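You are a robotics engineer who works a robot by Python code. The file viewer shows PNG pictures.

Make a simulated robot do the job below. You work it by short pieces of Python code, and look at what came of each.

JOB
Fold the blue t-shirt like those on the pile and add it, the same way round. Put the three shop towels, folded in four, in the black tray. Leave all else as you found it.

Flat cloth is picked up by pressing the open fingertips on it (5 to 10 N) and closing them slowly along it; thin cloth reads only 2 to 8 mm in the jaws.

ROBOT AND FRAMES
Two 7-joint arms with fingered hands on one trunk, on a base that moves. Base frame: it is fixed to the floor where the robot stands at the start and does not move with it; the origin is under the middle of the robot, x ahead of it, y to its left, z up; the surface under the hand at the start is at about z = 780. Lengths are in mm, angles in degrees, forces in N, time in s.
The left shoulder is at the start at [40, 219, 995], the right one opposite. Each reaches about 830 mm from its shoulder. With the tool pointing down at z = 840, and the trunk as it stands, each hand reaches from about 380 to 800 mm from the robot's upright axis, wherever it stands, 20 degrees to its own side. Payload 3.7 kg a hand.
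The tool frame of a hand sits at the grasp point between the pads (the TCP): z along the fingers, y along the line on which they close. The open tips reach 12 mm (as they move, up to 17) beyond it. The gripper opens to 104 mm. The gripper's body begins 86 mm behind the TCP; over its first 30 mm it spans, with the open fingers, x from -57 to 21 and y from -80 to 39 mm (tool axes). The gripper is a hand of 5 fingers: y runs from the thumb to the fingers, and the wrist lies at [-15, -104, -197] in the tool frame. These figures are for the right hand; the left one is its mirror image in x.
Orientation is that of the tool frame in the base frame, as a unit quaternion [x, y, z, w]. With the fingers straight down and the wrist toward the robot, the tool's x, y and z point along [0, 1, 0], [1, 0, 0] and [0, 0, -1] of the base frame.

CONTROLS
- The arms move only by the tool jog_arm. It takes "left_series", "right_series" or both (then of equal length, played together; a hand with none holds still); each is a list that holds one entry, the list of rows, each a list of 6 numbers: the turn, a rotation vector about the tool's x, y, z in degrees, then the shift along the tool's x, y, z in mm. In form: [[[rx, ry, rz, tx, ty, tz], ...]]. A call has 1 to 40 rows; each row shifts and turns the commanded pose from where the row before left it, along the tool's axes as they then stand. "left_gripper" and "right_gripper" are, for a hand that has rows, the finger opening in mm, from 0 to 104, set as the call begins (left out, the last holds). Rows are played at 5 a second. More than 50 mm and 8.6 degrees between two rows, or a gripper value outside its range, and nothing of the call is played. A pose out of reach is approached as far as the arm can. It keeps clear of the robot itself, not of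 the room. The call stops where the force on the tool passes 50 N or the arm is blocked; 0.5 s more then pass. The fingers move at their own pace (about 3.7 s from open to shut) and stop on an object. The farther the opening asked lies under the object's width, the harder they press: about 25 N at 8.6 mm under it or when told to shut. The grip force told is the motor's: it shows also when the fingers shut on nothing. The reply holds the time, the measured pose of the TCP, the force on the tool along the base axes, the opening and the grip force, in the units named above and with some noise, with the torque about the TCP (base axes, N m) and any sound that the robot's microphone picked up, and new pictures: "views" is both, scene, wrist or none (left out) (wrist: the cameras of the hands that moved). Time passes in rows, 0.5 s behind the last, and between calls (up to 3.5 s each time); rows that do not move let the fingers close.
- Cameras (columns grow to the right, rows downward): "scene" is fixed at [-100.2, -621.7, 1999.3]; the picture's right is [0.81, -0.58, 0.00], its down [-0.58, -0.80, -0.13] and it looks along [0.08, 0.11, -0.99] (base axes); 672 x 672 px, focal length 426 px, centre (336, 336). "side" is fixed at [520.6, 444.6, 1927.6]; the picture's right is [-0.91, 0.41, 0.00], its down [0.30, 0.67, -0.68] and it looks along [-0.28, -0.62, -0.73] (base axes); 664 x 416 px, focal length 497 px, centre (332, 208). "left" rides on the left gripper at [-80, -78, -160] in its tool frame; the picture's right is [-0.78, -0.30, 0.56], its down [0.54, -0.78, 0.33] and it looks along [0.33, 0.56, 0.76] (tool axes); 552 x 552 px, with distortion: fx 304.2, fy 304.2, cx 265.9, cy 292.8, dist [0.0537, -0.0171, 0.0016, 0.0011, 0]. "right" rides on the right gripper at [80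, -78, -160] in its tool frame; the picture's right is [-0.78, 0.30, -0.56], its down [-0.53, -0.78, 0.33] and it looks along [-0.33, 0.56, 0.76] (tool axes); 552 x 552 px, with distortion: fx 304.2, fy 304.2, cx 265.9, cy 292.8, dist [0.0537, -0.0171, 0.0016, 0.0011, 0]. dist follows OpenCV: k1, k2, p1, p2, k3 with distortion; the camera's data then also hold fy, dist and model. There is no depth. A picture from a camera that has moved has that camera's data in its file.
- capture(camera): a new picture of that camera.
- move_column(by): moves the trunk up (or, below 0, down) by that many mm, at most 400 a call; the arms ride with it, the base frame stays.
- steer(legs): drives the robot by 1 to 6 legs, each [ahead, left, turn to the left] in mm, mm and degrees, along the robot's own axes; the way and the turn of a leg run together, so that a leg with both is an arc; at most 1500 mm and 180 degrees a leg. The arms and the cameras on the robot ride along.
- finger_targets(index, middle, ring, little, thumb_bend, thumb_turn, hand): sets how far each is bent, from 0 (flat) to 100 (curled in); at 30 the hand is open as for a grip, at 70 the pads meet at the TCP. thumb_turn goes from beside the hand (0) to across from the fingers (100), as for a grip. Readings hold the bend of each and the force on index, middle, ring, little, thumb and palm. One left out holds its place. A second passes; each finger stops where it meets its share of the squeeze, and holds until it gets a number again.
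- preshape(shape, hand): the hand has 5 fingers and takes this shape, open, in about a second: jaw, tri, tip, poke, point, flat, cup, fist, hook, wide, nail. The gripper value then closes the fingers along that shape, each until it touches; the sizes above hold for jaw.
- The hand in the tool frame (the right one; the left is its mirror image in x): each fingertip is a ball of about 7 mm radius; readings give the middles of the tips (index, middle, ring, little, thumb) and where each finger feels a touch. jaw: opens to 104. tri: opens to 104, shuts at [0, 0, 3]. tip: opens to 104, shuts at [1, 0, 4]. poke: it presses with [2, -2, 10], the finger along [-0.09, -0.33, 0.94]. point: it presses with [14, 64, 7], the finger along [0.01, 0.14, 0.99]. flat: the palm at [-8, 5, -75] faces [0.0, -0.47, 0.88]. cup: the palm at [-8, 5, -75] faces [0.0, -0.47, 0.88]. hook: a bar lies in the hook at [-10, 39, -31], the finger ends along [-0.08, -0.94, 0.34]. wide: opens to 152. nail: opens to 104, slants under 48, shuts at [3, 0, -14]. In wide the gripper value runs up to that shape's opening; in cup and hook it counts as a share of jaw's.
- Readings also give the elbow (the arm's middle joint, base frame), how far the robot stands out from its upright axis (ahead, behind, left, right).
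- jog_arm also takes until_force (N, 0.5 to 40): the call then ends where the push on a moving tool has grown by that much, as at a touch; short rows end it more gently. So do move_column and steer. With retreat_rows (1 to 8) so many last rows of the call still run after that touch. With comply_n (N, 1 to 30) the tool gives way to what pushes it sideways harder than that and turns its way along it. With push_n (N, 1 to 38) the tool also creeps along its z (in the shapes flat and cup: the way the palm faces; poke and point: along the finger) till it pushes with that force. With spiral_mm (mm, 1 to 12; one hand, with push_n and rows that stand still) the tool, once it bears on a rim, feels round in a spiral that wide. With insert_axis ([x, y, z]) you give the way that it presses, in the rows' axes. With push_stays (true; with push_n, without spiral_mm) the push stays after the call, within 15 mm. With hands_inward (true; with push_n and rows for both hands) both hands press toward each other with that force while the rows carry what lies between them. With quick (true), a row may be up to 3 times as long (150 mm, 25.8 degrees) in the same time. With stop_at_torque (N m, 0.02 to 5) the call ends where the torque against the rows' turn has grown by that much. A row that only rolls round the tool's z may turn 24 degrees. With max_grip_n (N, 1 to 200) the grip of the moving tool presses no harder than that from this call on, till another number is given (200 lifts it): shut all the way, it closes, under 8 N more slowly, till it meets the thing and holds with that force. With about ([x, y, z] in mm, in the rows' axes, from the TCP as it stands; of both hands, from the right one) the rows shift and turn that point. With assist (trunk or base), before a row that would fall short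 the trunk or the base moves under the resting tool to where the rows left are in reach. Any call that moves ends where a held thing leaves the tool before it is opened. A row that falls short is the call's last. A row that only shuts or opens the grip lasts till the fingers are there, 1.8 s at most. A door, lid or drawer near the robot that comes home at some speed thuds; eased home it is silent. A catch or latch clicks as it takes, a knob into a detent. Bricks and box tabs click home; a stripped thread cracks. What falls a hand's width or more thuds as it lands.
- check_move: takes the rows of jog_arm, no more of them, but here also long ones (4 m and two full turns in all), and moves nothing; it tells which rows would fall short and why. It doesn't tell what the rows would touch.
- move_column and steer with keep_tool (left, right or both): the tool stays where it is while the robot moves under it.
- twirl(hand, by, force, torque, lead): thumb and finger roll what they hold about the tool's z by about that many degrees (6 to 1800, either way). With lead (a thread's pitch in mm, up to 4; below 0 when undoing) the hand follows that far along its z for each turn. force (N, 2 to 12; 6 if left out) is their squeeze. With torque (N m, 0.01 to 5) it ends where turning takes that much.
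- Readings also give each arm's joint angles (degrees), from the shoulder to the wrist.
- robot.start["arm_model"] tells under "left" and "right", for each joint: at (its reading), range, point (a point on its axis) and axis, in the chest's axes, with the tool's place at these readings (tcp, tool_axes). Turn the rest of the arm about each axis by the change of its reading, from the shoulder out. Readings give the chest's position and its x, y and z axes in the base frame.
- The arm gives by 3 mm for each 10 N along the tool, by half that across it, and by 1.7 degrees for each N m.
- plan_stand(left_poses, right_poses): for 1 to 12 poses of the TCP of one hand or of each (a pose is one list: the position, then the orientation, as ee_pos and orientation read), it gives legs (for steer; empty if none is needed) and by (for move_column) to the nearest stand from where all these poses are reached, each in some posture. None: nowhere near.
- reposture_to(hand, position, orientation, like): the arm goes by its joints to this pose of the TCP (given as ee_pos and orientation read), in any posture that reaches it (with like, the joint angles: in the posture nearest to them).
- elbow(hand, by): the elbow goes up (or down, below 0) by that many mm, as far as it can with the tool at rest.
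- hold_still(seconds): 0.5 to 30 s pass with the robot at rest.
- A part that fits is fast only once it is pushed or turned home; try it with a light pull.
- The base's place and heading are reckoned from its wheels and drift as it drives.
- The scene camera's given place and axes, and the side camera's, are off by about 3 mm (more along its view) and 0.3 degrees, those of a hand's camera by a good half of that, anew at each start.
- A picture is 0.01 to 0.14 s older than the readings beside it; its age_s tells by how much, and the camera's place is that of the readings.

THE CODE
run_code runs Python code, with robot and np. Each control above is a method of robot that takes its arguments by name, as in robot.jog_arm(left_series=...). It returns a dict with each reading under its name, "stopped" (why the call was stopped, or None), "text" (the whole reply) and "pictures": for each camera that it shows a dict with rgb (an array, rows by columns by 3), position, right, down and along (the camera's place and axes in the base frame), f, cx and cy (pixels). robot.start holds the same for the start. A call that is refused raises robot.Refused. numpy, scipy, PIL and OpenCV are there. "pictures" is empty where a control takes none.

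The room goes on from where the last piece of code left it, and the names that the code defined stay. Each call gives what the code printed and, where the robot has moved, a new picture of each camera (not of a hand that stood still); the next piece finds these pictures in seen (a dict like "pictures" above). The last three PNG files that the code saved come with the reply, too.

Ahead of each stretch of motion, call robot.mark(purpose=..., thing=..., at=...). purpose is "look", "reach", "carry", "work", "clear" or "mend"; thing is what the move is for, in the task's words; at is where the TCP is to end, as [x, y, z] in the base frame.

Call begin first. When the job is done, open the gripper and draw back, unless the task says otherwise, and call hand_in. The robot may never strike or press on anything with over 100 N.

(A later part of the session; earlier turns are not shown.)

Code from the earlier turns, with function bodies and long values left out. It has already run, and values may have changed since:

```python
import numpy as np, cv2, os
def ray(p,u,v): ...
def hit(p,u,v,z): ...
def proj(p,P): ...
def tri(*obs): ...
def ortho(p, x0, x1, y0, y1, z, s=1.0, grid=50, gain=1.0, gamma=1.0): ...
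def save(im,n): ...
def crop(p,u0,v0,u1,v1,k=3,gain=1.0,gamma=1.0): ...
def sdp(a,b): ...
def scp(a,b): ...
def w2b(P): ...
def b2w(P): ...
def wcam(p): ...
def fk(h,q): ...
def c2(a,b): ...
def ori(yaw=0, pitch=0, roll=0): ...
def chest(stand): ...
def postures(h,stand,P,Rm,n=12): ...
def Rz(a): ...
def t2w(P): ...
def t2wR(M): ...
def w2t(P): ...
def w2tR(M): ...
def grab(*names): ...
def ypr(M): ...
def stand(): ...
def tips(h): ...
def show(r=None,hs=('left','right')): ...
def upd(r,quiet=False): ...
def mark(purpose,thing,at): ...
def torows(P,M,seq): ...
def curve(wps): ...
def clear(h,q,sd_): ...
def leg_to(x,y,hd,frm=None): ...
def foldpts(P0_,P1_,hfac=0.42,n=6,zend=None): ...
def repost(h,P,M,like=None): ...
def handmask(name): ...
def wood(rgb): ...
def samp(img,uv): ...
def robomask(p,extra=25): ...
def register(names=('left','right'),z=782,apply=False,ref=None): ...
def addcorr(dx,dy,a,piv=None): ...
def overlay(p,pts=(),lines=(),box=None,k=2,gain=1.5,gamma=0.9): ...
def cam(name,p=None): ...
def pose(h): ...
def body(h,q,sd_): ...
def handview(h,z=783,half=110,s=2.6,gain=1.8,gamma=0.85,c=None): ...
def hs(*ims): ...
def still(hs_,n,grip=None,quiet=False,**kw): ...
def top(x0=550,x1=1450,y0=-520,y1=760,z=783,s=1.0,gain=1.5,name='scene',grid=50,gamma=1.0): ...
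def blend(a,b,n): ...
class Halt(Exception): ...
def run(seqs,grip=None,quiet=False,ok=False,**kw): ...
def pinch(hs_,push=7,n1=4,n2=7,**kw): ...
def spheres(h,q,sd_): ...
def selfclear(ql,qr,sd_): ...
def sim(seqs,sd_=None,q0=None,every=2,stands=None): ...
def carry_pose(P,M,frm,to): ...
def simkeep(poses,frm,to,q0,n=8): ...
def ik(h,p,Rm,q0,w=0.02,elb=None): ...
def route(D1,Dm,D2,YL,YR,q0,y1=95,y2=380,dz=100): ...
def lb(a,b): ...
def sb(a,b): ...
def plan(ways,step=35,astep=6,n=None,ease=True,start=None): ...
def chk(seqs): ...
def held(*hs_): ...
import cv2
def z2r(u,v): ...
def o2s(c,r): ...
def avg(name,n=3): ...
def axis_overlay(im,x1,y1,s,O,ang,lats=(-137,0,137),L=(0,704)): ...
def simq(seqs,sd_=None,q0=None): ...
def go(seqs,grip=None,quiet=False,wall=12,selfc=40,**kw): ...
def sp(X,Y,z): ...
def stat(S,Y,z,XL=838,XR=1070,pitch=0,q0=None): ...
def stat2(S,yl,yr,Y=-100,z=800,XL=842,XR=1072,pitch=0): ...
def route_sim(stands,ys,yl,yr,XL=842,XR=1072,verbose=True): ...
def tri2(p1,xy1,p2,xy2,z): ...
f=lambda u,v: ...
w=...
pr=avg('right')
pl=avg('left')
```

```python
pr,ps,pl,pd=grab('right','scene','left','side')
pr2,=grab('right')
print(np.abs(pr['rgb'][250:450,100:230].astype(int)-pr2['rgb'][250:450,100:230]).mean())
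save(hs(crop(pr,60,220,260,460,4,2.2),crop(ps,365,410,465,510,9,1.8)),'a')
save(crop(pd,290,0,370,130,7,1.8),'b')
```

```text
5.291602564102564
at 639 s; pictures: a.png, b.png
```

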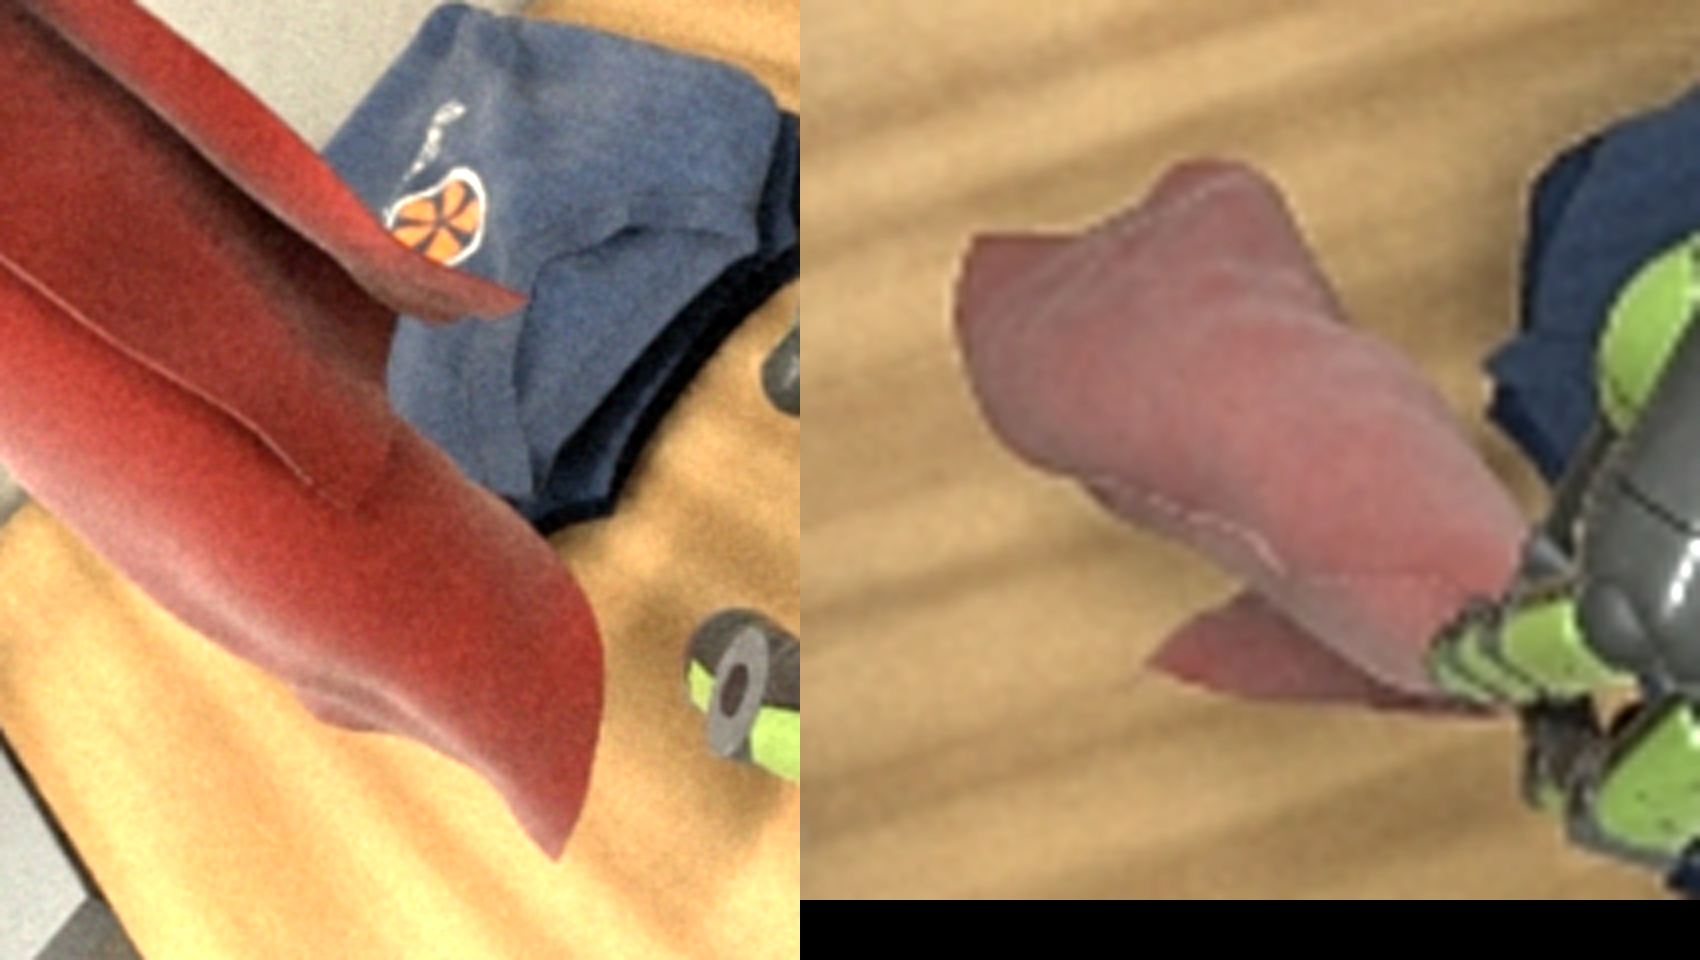

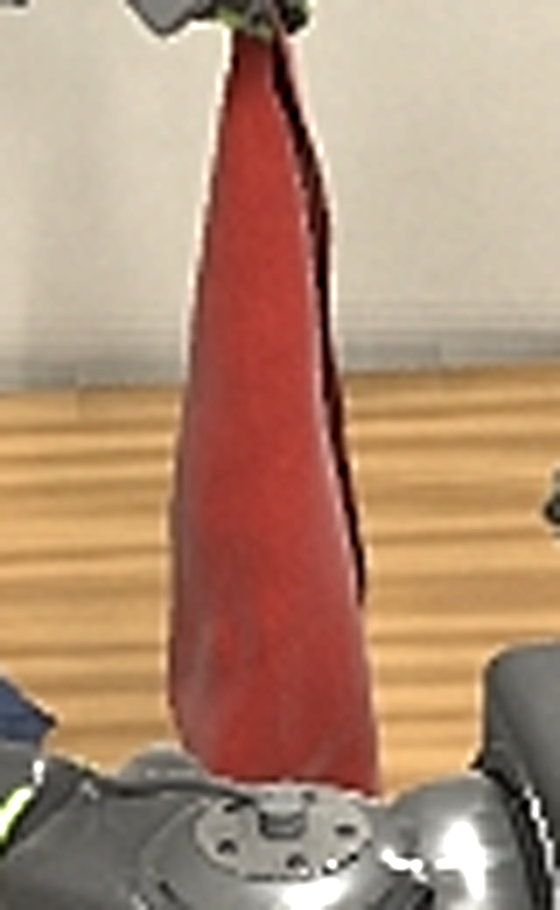

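```python
Rr=lambda u,v:(pr,60+u/4,220+v/4);Ss=lambda u,v:(ps,365+(u-800)/9,410+v/9)
A=pose('left')[0]
for n,a,b in (('B',(527,299),(1143,663)),('C',(558,860),(975,237)),('D',(358,515),(1085,485)),('Bc',(440,322),(1200,612)),('Bc2',(395,310),(1255,592)),('Ba',(390,235),(1260,700))):
    X,e=tri(Rr(*a),Ss(*b));print(n,X,e,np.linalg.norm(X-A).round())
def epi(p1,u,v,p2,zs):
    return [proj(p2,hit(p1,u,v,z)) for z in zs]
im=crop(pr,100,240,240,360,7,2.2)
for (u,v),col in (((1143,663),(255,255,0)),((1200,612),(0,255,0)),((1255,592),(0,255,255)),((1200,690),(255,0,255)),((1300,700),(255,255,255))):
    for z,q in zip(range(940,1101,20),epi(ps,*Ss(u,v)[1:],pr,range(940,1101,20))):
        c=(int((q[0]-100)*7),int((q[1]-240)*7));cv2.circle(im,c,3,col,-1);cv2.putText(im,str(z),(c[0]+4,c[1]),0,.4,col,1)
save(im,'a')
```

```text
B [868.8 178.9 993.4] [2.3, 2.3] 308.0
C [771.8 182.8 855.5] [0.4, 0.4] 441.0
D [816.  178.6 990.5] [5.1, 5.1] 306.0
Bc [857.3 196.7 995.9] [1.1, 1.1] 302.0
Bc2 [855.2 211.2 998.5] [2.2, 2.2] 299.0
Ba [ 869.9  201.8 1019.7] [7.0, 7.0] 281.0
at 639 s; pictures: a.png
```

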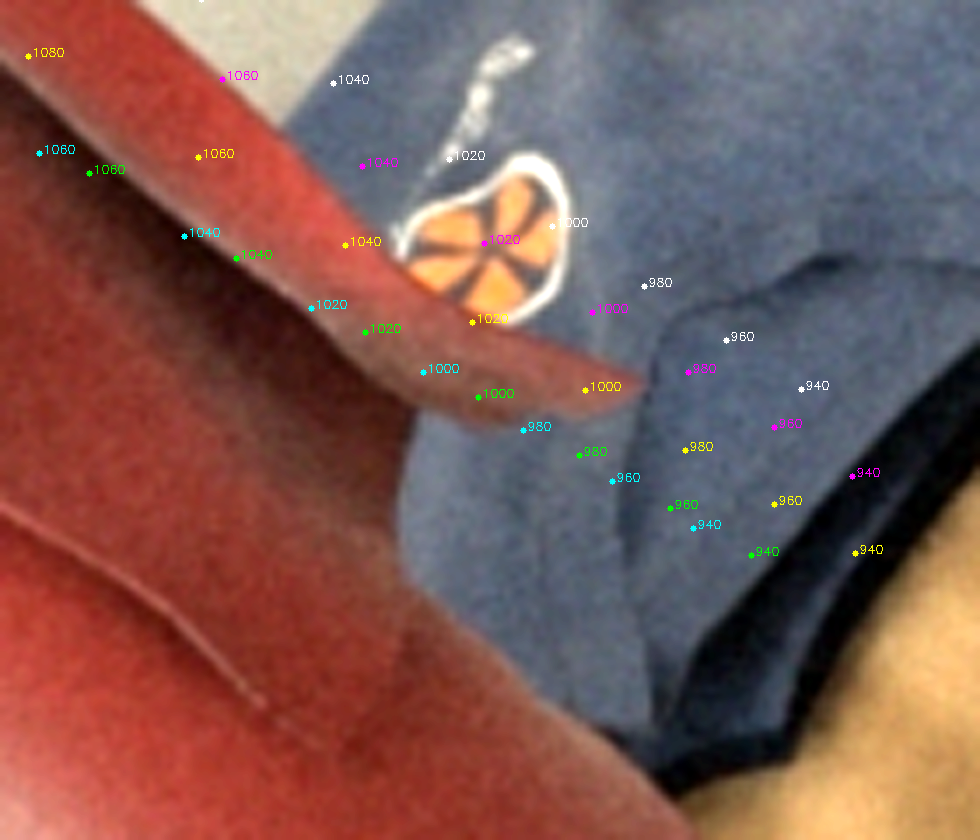

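```python
M=ori(24,0,65);G=np.array([859,195,1011.])-M[:,2]*2
mark('reach','red shop towel',G)
go(plan({'right':[(G-M[:,2]*45+[0,0,-6],M),(G,M)]},step=18),grip={'right':30})
pr,ps=grab('right','scene')
save(hs(crop(pr,140,240,360,460,4,2.0),crop(ps,365,420,465,520,9,1.8)),'a')
```

```text
sim right 11 rows (64, 'elb-Rwall', 0) ikerr 0.0 q [64, 22, -68, 73, 106, -31, 29] elb [ 650. -240. 1077.]
   self (205, 'Lif-Rcam', 10)
t 641.9 stand [ 296.    32.8    7.9 1203. ] out [650.0, 310.0, 510.0, 400.0] 
left [ 809.6  215.7 1293.7] ypr [-44.8  35.1   0.5] F [-0.2  0.8  0.6] w 0.0 g 25.5 ff [0.1, 0.0, 0.1, 0.0, 0.2, 0.1] elb [ 515.  497. 1193.] q [84, 43, -42, 98, 91, -62, 0]
right [ 859.4  193.1 1012.3] ypr [23.7 -0.4 65. ] F [-0.3 -0.3 -0.6] w 29.2 g 0.1 ff [0.1, 0.0, 0.1, 0.0, 0.0, 0.0] elb [ 649. -243. 1078.] q [64, 23, -68, 74, 105, -31, 30]
at 642 s; pictures: scene, right, side, a.png
```

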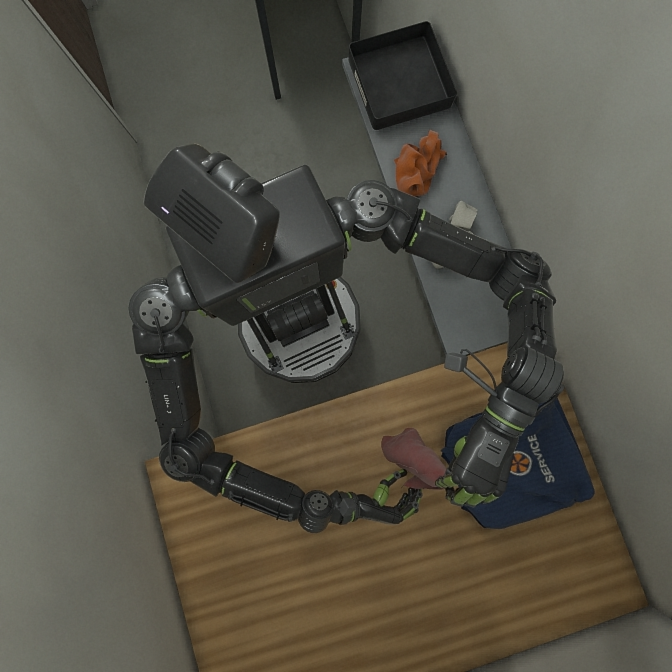

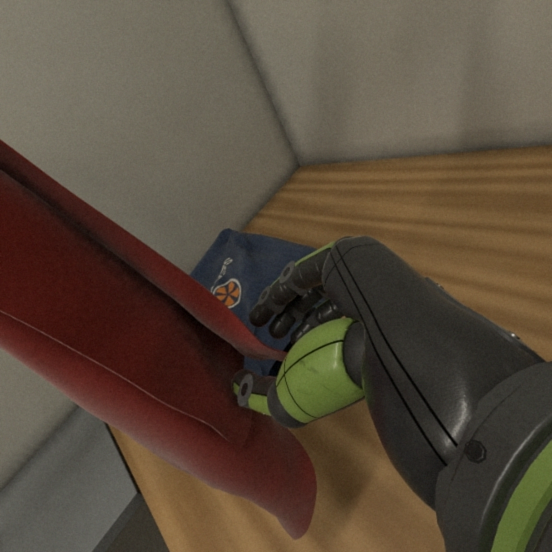

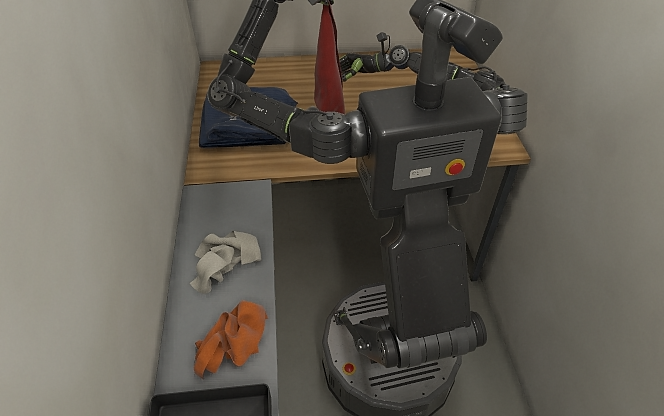

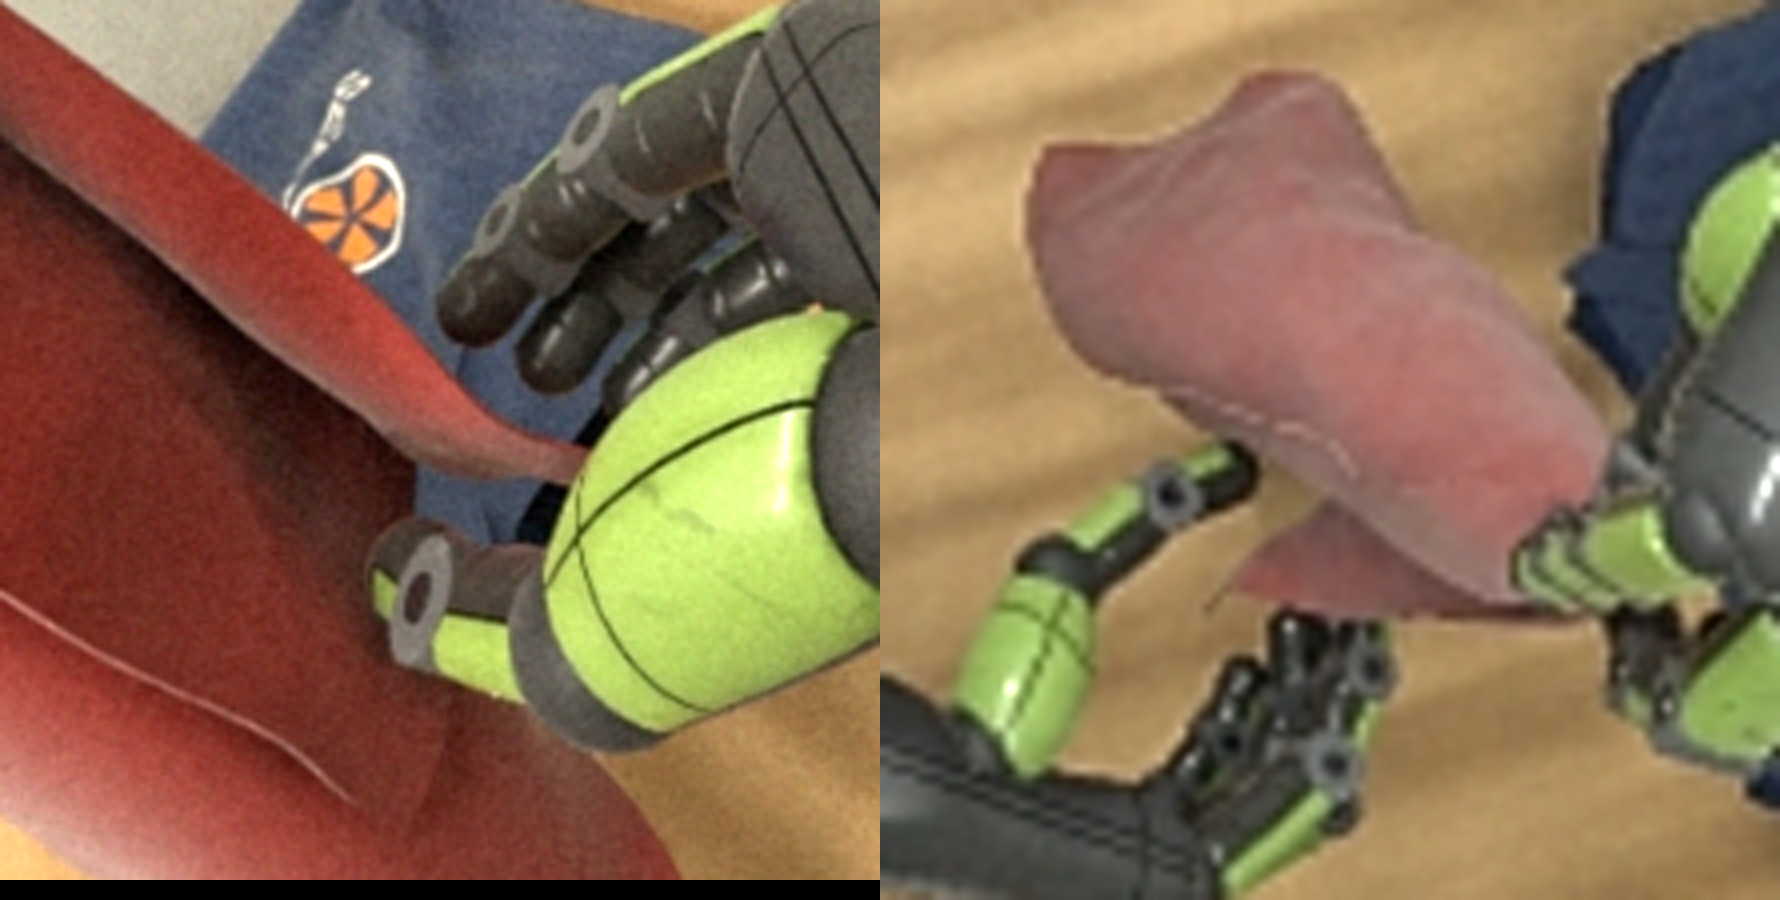

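```python
still(['right'],6,{'right':0})
def pair(c,z,az,half,yl=None,yr=None,pt=0):
    c=np.array([c[0],c[1],z],float);n=np.array([-np.sin(np.radians(az)),np.cos(np.radians(az)),0])
    return {'left':(c+n*half,ori(az if yl is None else yl,pt)),'right':(c-n*half,ori(az if yr is None else yr,pt))}
def ways(*ps): return {h:[p[h] for p in ps] for h in ps[0]}
def last(w): return {h:w[h][-1] for h in w}
cur={h:pose(h) for h in ('left','right')}
print(np.linalg.norm(cur['left'][0]-cur['right'][0]))
mid={'left':(np.array([780,215,1240.]),ori(-25,25)),'right':(np.array([790,0,1070.]),ori(15,10,35))}
w=plan(ways(mid,pair((700,60),1130,0,142,-10,10,15)));q=sim(w)
w=plan(ways(pair((790,60),1050,0,142,-10,10,15),pair((960,60),915,0,142,-10,10,15)),start=last(w));q=sim(w,None,q)
w=plan(ways(pair((880,60),920,0,142,-10,10,15),pair((780,60),810,0,142,-10,10,15)),start=last(w));q=sim(w,None,q)
q1=q;c1=last(w)
for yl,yr in ((-90,90),(-75,90),(-80,80)):
    up={'left':(np.array([780,160,900.]),ori(yl/2)),'right':(np.array([850,-40,900.]),ori(yr/2))}
    g={'left':(np.array([785,60,800.]),ori(yl)),'right':(np.array([905,60,800.]),ori(yr))}
    hv={h:(g[h][0]+[0,0,60],g[h][1]) for h in g}
    print(yl,yr);w=plan(ways(up,hv,g),start=c1);q=sim(w,None,q1)
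```

```text
t 644.9 stand [ 296.    32.8    7.9 1203. ] out [650.0, 310.0, 510.0, 400.0] 
left [ 809.7  215.6 1293.7] ypr [-44.8  35.1   0.5] F [-0.2  0.8  0.6] w 0.0 g 24.5 ff [0.0, 0.0, 0.0, 0.0, 0.1, 0.0] elb [ 515.  497. 1193.] q [84, 43, -42, 98, 91, -62, 0]
right [ 859.1  192.3 1012. ] ypr [23.8 -0.5 65. ] F [-0.  -1.6 -2.4] w 0.0 g 25.1 ff [0.1, 0.0, 0.1, 0.1, 0.0, 0.0] elb [ 649. -243. 1078.] q [64, 23, -68, 74, 105, -31, 30]
286.9542633975711
sim left 15 rows (144, 'elb-Lwall', 10) ikerr 0.0 q [81, 46, -58, 136, 56, -91, 62] elb [ 502.  505. 1178.]
sim right 15 rows (-16, 'elb-Rwall', 10) ikerr 13.8 q [102, 57, -75, 143, 63, -93, 80] elb [ 581. -406. 1247.]
   self (87, 'Rwr-head', 14)
sim left 13 rows (148, 'elb-Lwall', 0) ikerr 0.0 q [67, 22, -73, 69, 38, -44, 39] elb [ 567.  397. 1089.]
sim right 13 rows (0, 'elb-Rwall', 2) ikerr 9.6 q [77, 42, -94, 87, 32, -46, 70] elb [ 631. -341. 1148.]
   self (92, 'Rwr-head', 0)
sim left 9 rows (78, 'palm-table', 8) ikerr 0.0 q [42, 40, -74, 105, 6, -51, 63] elb [ 454.  468. 1017.]
sim right 9 rows (20, 'elb-Rwall', 6) ikerr 0.0 q [57, 51, -99, 116, -2, -63, 95] elb [ 574. -386. 1087.]
   self (115, 'Lcam-Rcam', 0)
-90 90
sim left 19 rows (74, 'palm-table', 18) ikerr 0.0 q [61, 11, -78, 61, 94, -59, -60] elb [ 573.  337. 1052.]
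sim right 19 rows (19, 'elb-Rwall', 2) ikerr 0.1 q [69, 4, -82, 20, 115, -61, -81] elb [ 660. -140. 1091.]
   self (26, 'Llf-Rif', 12)
-75 90
sim left 19 rows (74, 'palm-table', 18) ikerr 0.0 q [60, 15, -80, 71, 84, -50, -38] elb [ 563.  360. 1049.]
sim right 19 rows (19, 'elb-Rwall', 2) ikerr 0.1 q [69, 4, -82, 20, 115, -61, -81] elb [ 660. -140. 1091.]
   self (25, 'Llf-Rif', 12)
-80 80
sim left 18 rows (74, 'palm-table', 17) ikerr 0.0 q [60, 14, -79, 68, 88, -53, -46] elb [ 566.  353. 1049.]
sim right 18 rows (21, 'elb-Rwall', 2) ikerr 0.0 q [67, 12, -83, 37, 108, -51, -62] elb [ 660. -184. 1085.]
   self (25, 'Lpalm-Rcam', 14)
at 645 s; pictures: scene, right, side
```

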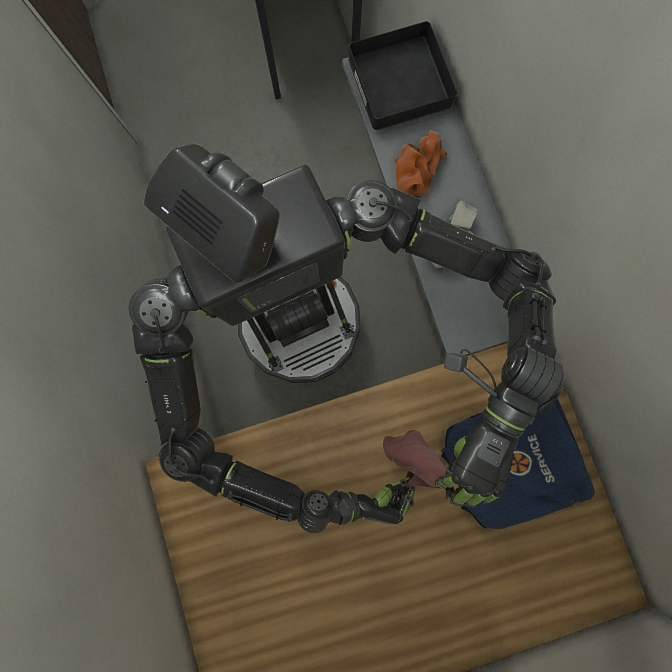

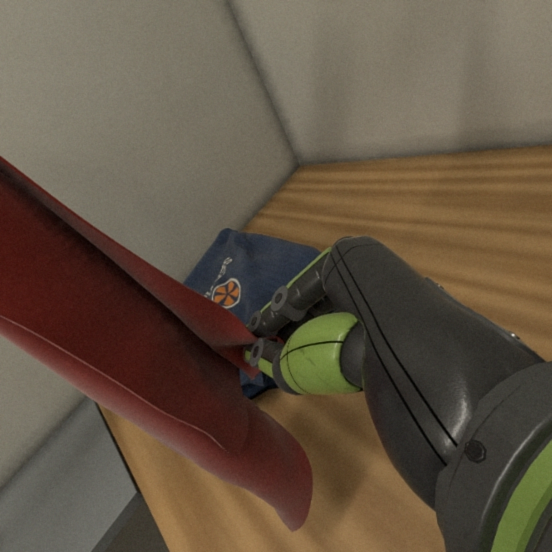

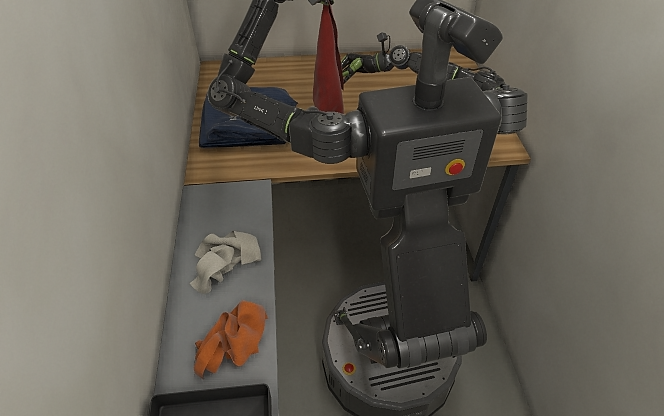

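```python
for Yc,Xf in ((85,715),(85,735)):
    print('==',Yc,Xf)
    mid={'left':(np.array([860,225,1240.]),ori(-25,28)),'right':(np.array([900,10,1065.]),ori(15,10,35))}
    w=plan(ways(mid,pair((Xf+260,Yc),1120,0,140,-10,10,20)));q=sim(w)
    w=plan(ways(pair((Xf+150,Yc),1060,0,140,-10,10,12),pair((Xf,Yc),925,0,140,-10,15,0)),start=last(w));q=sim(w,None,q)
    w=plan(ways(pair((Xf+80,Yc),905,0,140,-10,15,0),pair((Xf+150,Yc),812,0,140,-10,15,0)),start=last(w));q=sim(w,None,q)
    q1=q;c1=last(w)
    for yl,yr in ((-85,85),):
        up={'left':(np.array([Xf+70,Yc+110,900.]),ori(yl/2)),'right':(np.array([Xf+160,Yc-100,900.]),ori(yr/2))}
        g={'left':(np.array([Xf+20,Yc,800.]),ori(yl)),'right':(np.array([Xf+147,Yc,800.]),ori(yr))}
        hv={h:(g[h][0]+[0,0,60],g[h][1]) for h in g}
        print(yl,yr);w=plan(ways(up,hv,g),start=c1);q=sim(w,None,q1)
```

```text
== 85 715
sim left 15 rows (152, 'elb-Lwall', 0) ikerr 0.0 q [81, 24, -61, 72, 49, -60, 28] elb [ 581.  410. 1169.]
sim right 15 rows (46, 'elb-Rwall', 8) ikerr 0.0 q [93, 40, -82, 90, 48, -62, 55] elb [ 643. -330. 1219.]
   self (115, 'Lcam-Rcam', 14)
sim left 12 rows (149, 'elb-Lwall', 11) ikerr 0.0 q [58, 48, -70, 124, 40, -76, 55] elb [ 467.  506. 1089.]
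sim right 12 rows (27, 'elb-Rwall', 10) ikerr 0.0 q [75, 53, -93, 133, 37, -77, 80] elb [ 598. -386. 1151.]
   self (106, 'Lcam-Rcam', 10)
sim left 8 rows (86, 'palm-table', 7) ikerr 0.0 q [57, 28, -73, 78, 40, -52, 37] elb [ 529.  423. 1051.]
sim right 8 rows (28, 'elb-Rwall', 0) ikerr 0.0 q [68, 40, -95, 91, 37, -50, 66] elb [ 626. -332. 1108.]
   self (106, 'Lcam-Rcam', 0)
-85 85
sim left 18 rows (74, 'palm-table', 17) ikerr 0.0 q [56, 23, -78, 81, 85, -55, -45] elb [ 540.  396. 1040.]
sim right 18 rows (74, 'elb-Rwall', 2) ikerr 0.0 q [65, 16, -83, 52, 102, -50, -55] elb [ 655. -204. 1077.]
   self (32, 'Lpalm-Rcam', 14)
== 85 735
sim left 15 rows (152, 'elb-Lwall', 0) ikerr 0.0 q [83, 21, -61, 65, 50, -57, 24] elb [ 590.  394. 1174.]
sim right 15 rows (47, 'elb-Rwall', 6) ikerr 0.0 q [93, 38, -82, 84, 49, -60, 52] elb [ 649. -319. 1220.]
   self (115, 'Lcam-Rcam', 14)
sim left 12 rows (155, 'elb-Lwall', 11) ikerr 0.0 q [59, 46, -70, 120, 41, -74, 53] elb [ 477.  499. 1089.]
sim right 12 rows (29, 'elb-Rwall', 11) ikerr 0.0 q [76, 52, -92, 130, 39, -75, 78] elb [ 600. -384. 1153.]
   self (106, 'Lcam-Rcam', 10)
sim left 8 rows (86, 'palm-table', 7) ikerr 0.0 q [58, 25, -73, 71, 43, -51, 34] elb [ 540.  409. 1053.]
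sim right 8 rows (31, 'elb-Rwall', 0) ikerr 0.0 q [69, 38, -95, 86, 40, -48, 62] elb [ 631. -322. 1108.]
   self (106, 'Lcam-Rcam', 0)
-85 85
sim left 18 rows (74, 'palm-table', 17) ikerr 0.0 q [57, 20, -76, 76, 87, -57, -49] elb [ 547.  382. 1040.]
sim right 18 rows (74, 'palm-table', 17) ikerr 0.0 q [66, 11, -80, 42, 103, -53, -61] elb [ 657. -180. 1077.]
   self (32, 'Lpalm-Rcam', 14)
at 645 s; pictures: none, as the robot has not moved
```

```python
Yc,Xf=85,725
def dist(w): return np.array([np.linalg.norm(a[0]-b[0]) for a,b in zip(w['left'],w['right'])]).round()
m1={'left':(np.array([830,222,1275.]),ori(-36,32)),'right':(np.array([875,95,1040.]),ori(20,5,52))}
m2={'left':(np.array([890,228,1215.]),ori(-22,26)),'right':(np.array([915,0,1085.]),ori(14,12,28))}
w=plan(ways(m1,m2,pair((Xf+260,Yc),1125,0,140,-10,10,20)),step=22,astep=5)
print(dist(w))
mark('work','red shop towel',[Xf+260,Yc,1125])
go(w)
pr,ps,pl,pd=grab('right','scene','left','side')
save(crop(ps,300,440,480,620,5,1.6),'a')
```

```text
[286. 283. 279. 276. 273. 271. 269. 267. 265. 264. 263. 264. 264. 265.
 267. 270. 273. 276. 279. 280.]
sim left 20 rows (152, 'elb-Lwall', 0) ikerr 0.0 q [83, 22, -61, 69, 50, -59, 26] elb [ 586.  402. 1174.]
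sim right 20 rows (54, 'elb-Rwall', 10) ikerr 0.0 q [94, 39, -84, 86, 49, -61, 54] elb [ 646. -324. 1227.]
   self (115, 'Lcam-Rcam', 19)
t 650.7 stand [ 296.    32.8    7.9 1202.6] out [740.0, 310.0, 400.0, 480.0] 
left [ 984.4  218.6 1124.8] ypr [-10.7  20.1  -0.1] F [ 0.1 -5.8  0.6] w 0.0 g 24.7 ff [0.0, 0.0, 0.1, 0.0, 0.0, 0.0] elb [ 586.  404. 1175.] q [83, 23, -62, 71, 50, -59, 27]
right [ 984.8  -54.4 1124.8] ypr [10.  20.2  0.1] F [-0.8  6.  -1. ] w 0.0 g 25.1 ff [0.0, 0.1, 0.0, 0.1, 0.0, 0.0] elb [ 642. -327. 1239.] q [98, 40, -88, 88, 51, -59, 57]
at 652 s; pictures: scene, right, left, side, a.png
```

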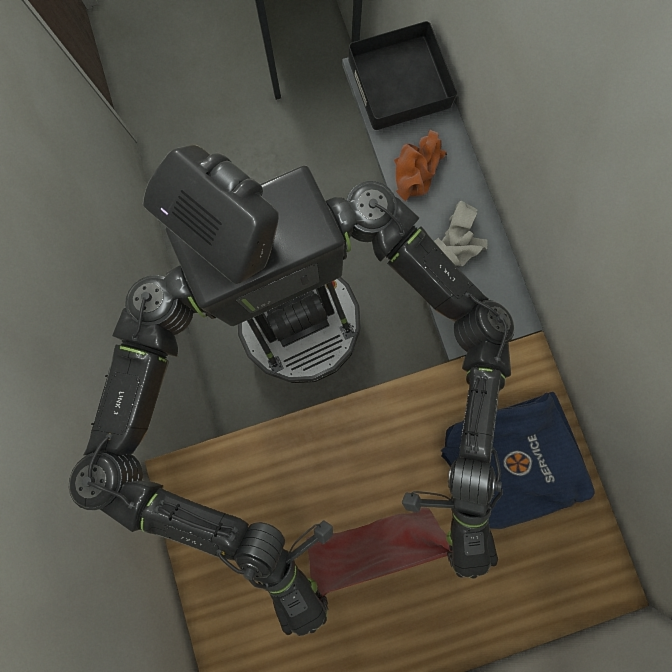

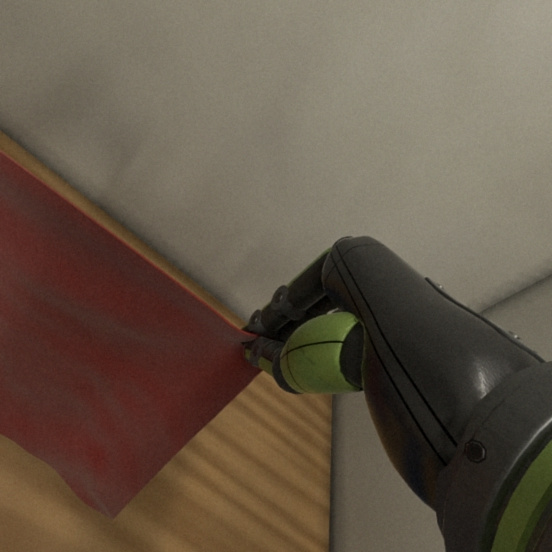

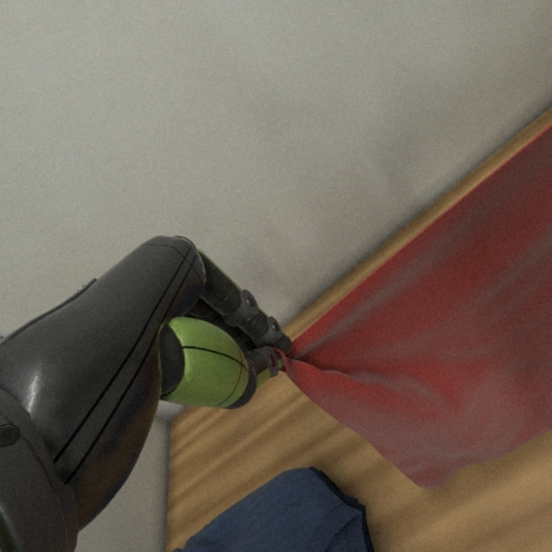

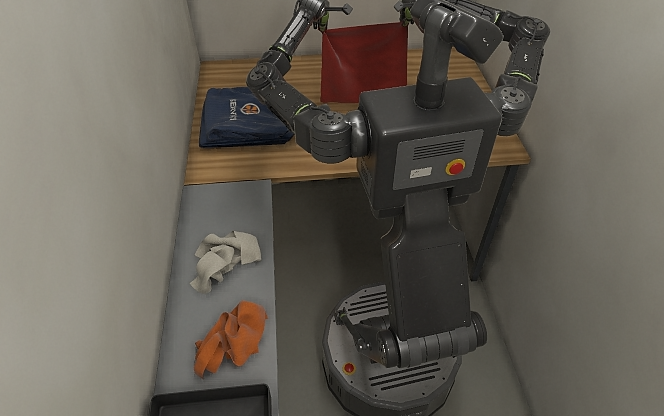

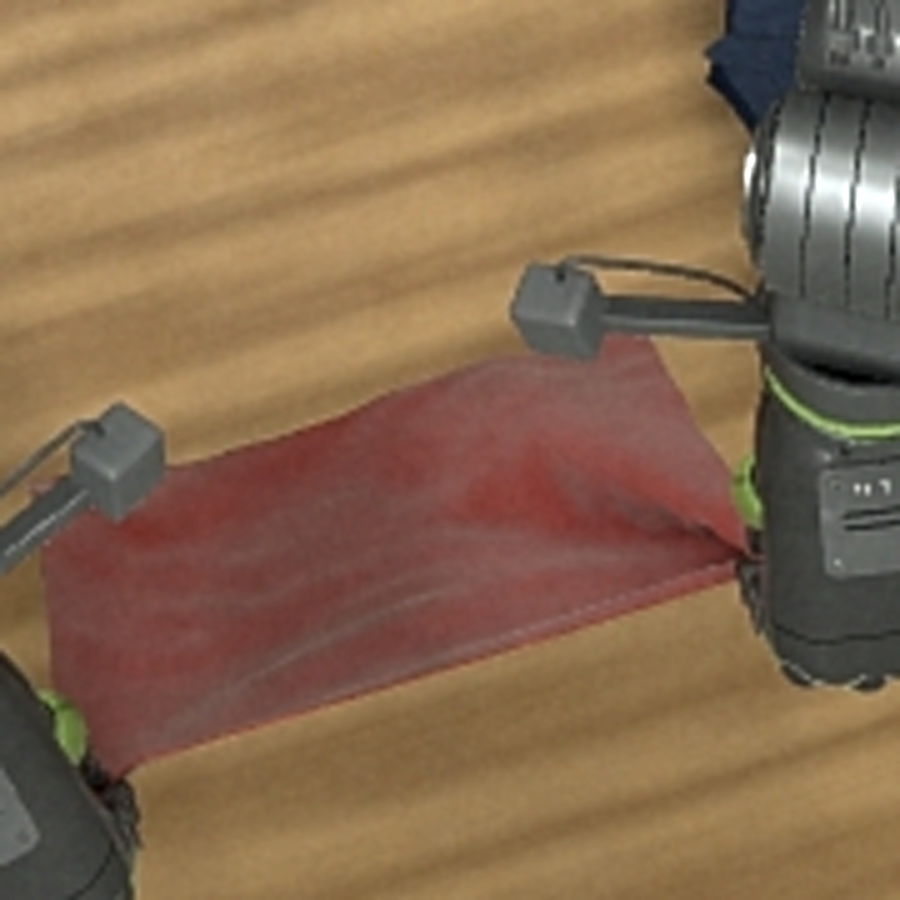

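```python
save(hs(crop(pr,0,400,200,552,4,2),crop(pl,340,400,540,552,4,2)),'a')
save(crop(pd,300,0,430,120,7,1.8),'b')
print(tri((pr,112,518),(ps,300+33/5,440+483/5)),tri((pl,428,488),(ps,300+645/5,440+335/5)),tri((pl,428,488),(pd,322,101)))
```

```text
(array([958.1, -89.8, 835.3]), [4.2, 4.2]) (array([1029.6,  255.4,  682.5]), [1.3, 1.3]) (array([979. , 227.2, 837.6]), [2.8, 2.8])
at 652 s; pictures: a.png, b.png
```

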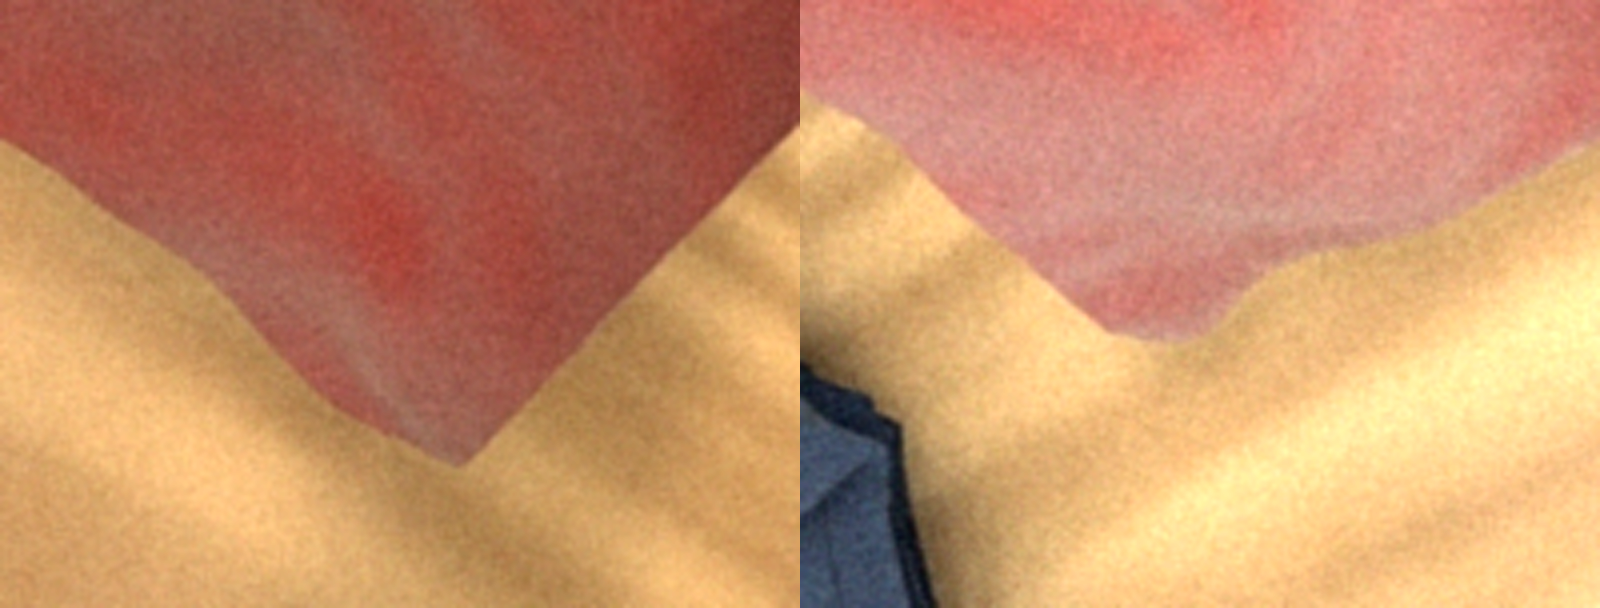

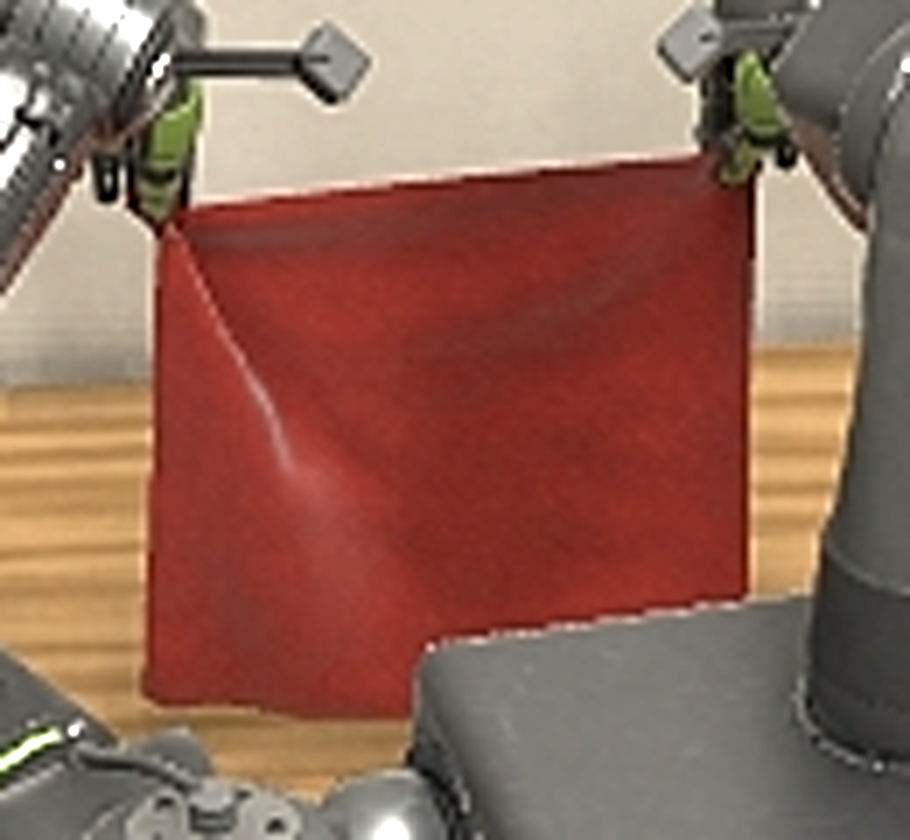

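```python
Yc=83
w=plan(ways(pair((965,Yc),1075,0,129,-10,10,18),pair((880,Yc),1042,0,128,-10,11,13),pair((790,Yc),975,0,128,-10,13,6),pair((730,Yc),925,0,128,-10,15,0)),step=20)
mark('work','red shop towel',[730,Yc,925])
go(w)
pr,ps,pl,pd=grab('right','scene','left','side')
save(ortho(ps,650,1050,-150,330,784,2,50,1.5),'a')
save(hs(ortho(pl,650,1050,-150,330,784,1.6,50,1.5),ortho(pr,650,1050,-150,330,784,1.6,50,1.5)),'b')
```

```text
sim left 21 rows (162, 'elb-Lwall', 20) ikerr 0.0 q [59, 44, -70, 121, 40, -76, 55] elb [ 484.  492. 1085.]
sim right 21 rows (37, 'elb-Rwall', 18) ikerr 0.0 q [81, 50, -99, 130, 39, -74, 82] elb [ 612. -374. 1168.]
   self (82, 'Lcam-Rcam', 20)
t 657.3 stand [ 296.    32.8    7.9 1200.4] out [500.0, 320.0, 500.0, 520.0] 
left [728.6 214.  925.8] ypr [-9.7 -0.1  0.1] F [ 0.4 -0.6  0.2] w 0.0 g 25.3 ff [0.1, 0.1, 0.0, 0.0, 0.0, 0.0] elb [ 484.  495. 1087.] q [60, 45, -70, 122, 41, -77, 55]
right [729.9 -44.8 925. ] ypr [14.9  0.1  0.1] F [-0.6  0.6 -0.6] w 0.0 g 24.9 ff [0.0, 0.0, 0.0, 0.1, 0.0, 0.0] elb [ 612. -375. 1168.] q [82, 50, -99, 131, 39, -75, 83]
at 658 s; pictures: scene, right, left, side, a.png, b.png
```

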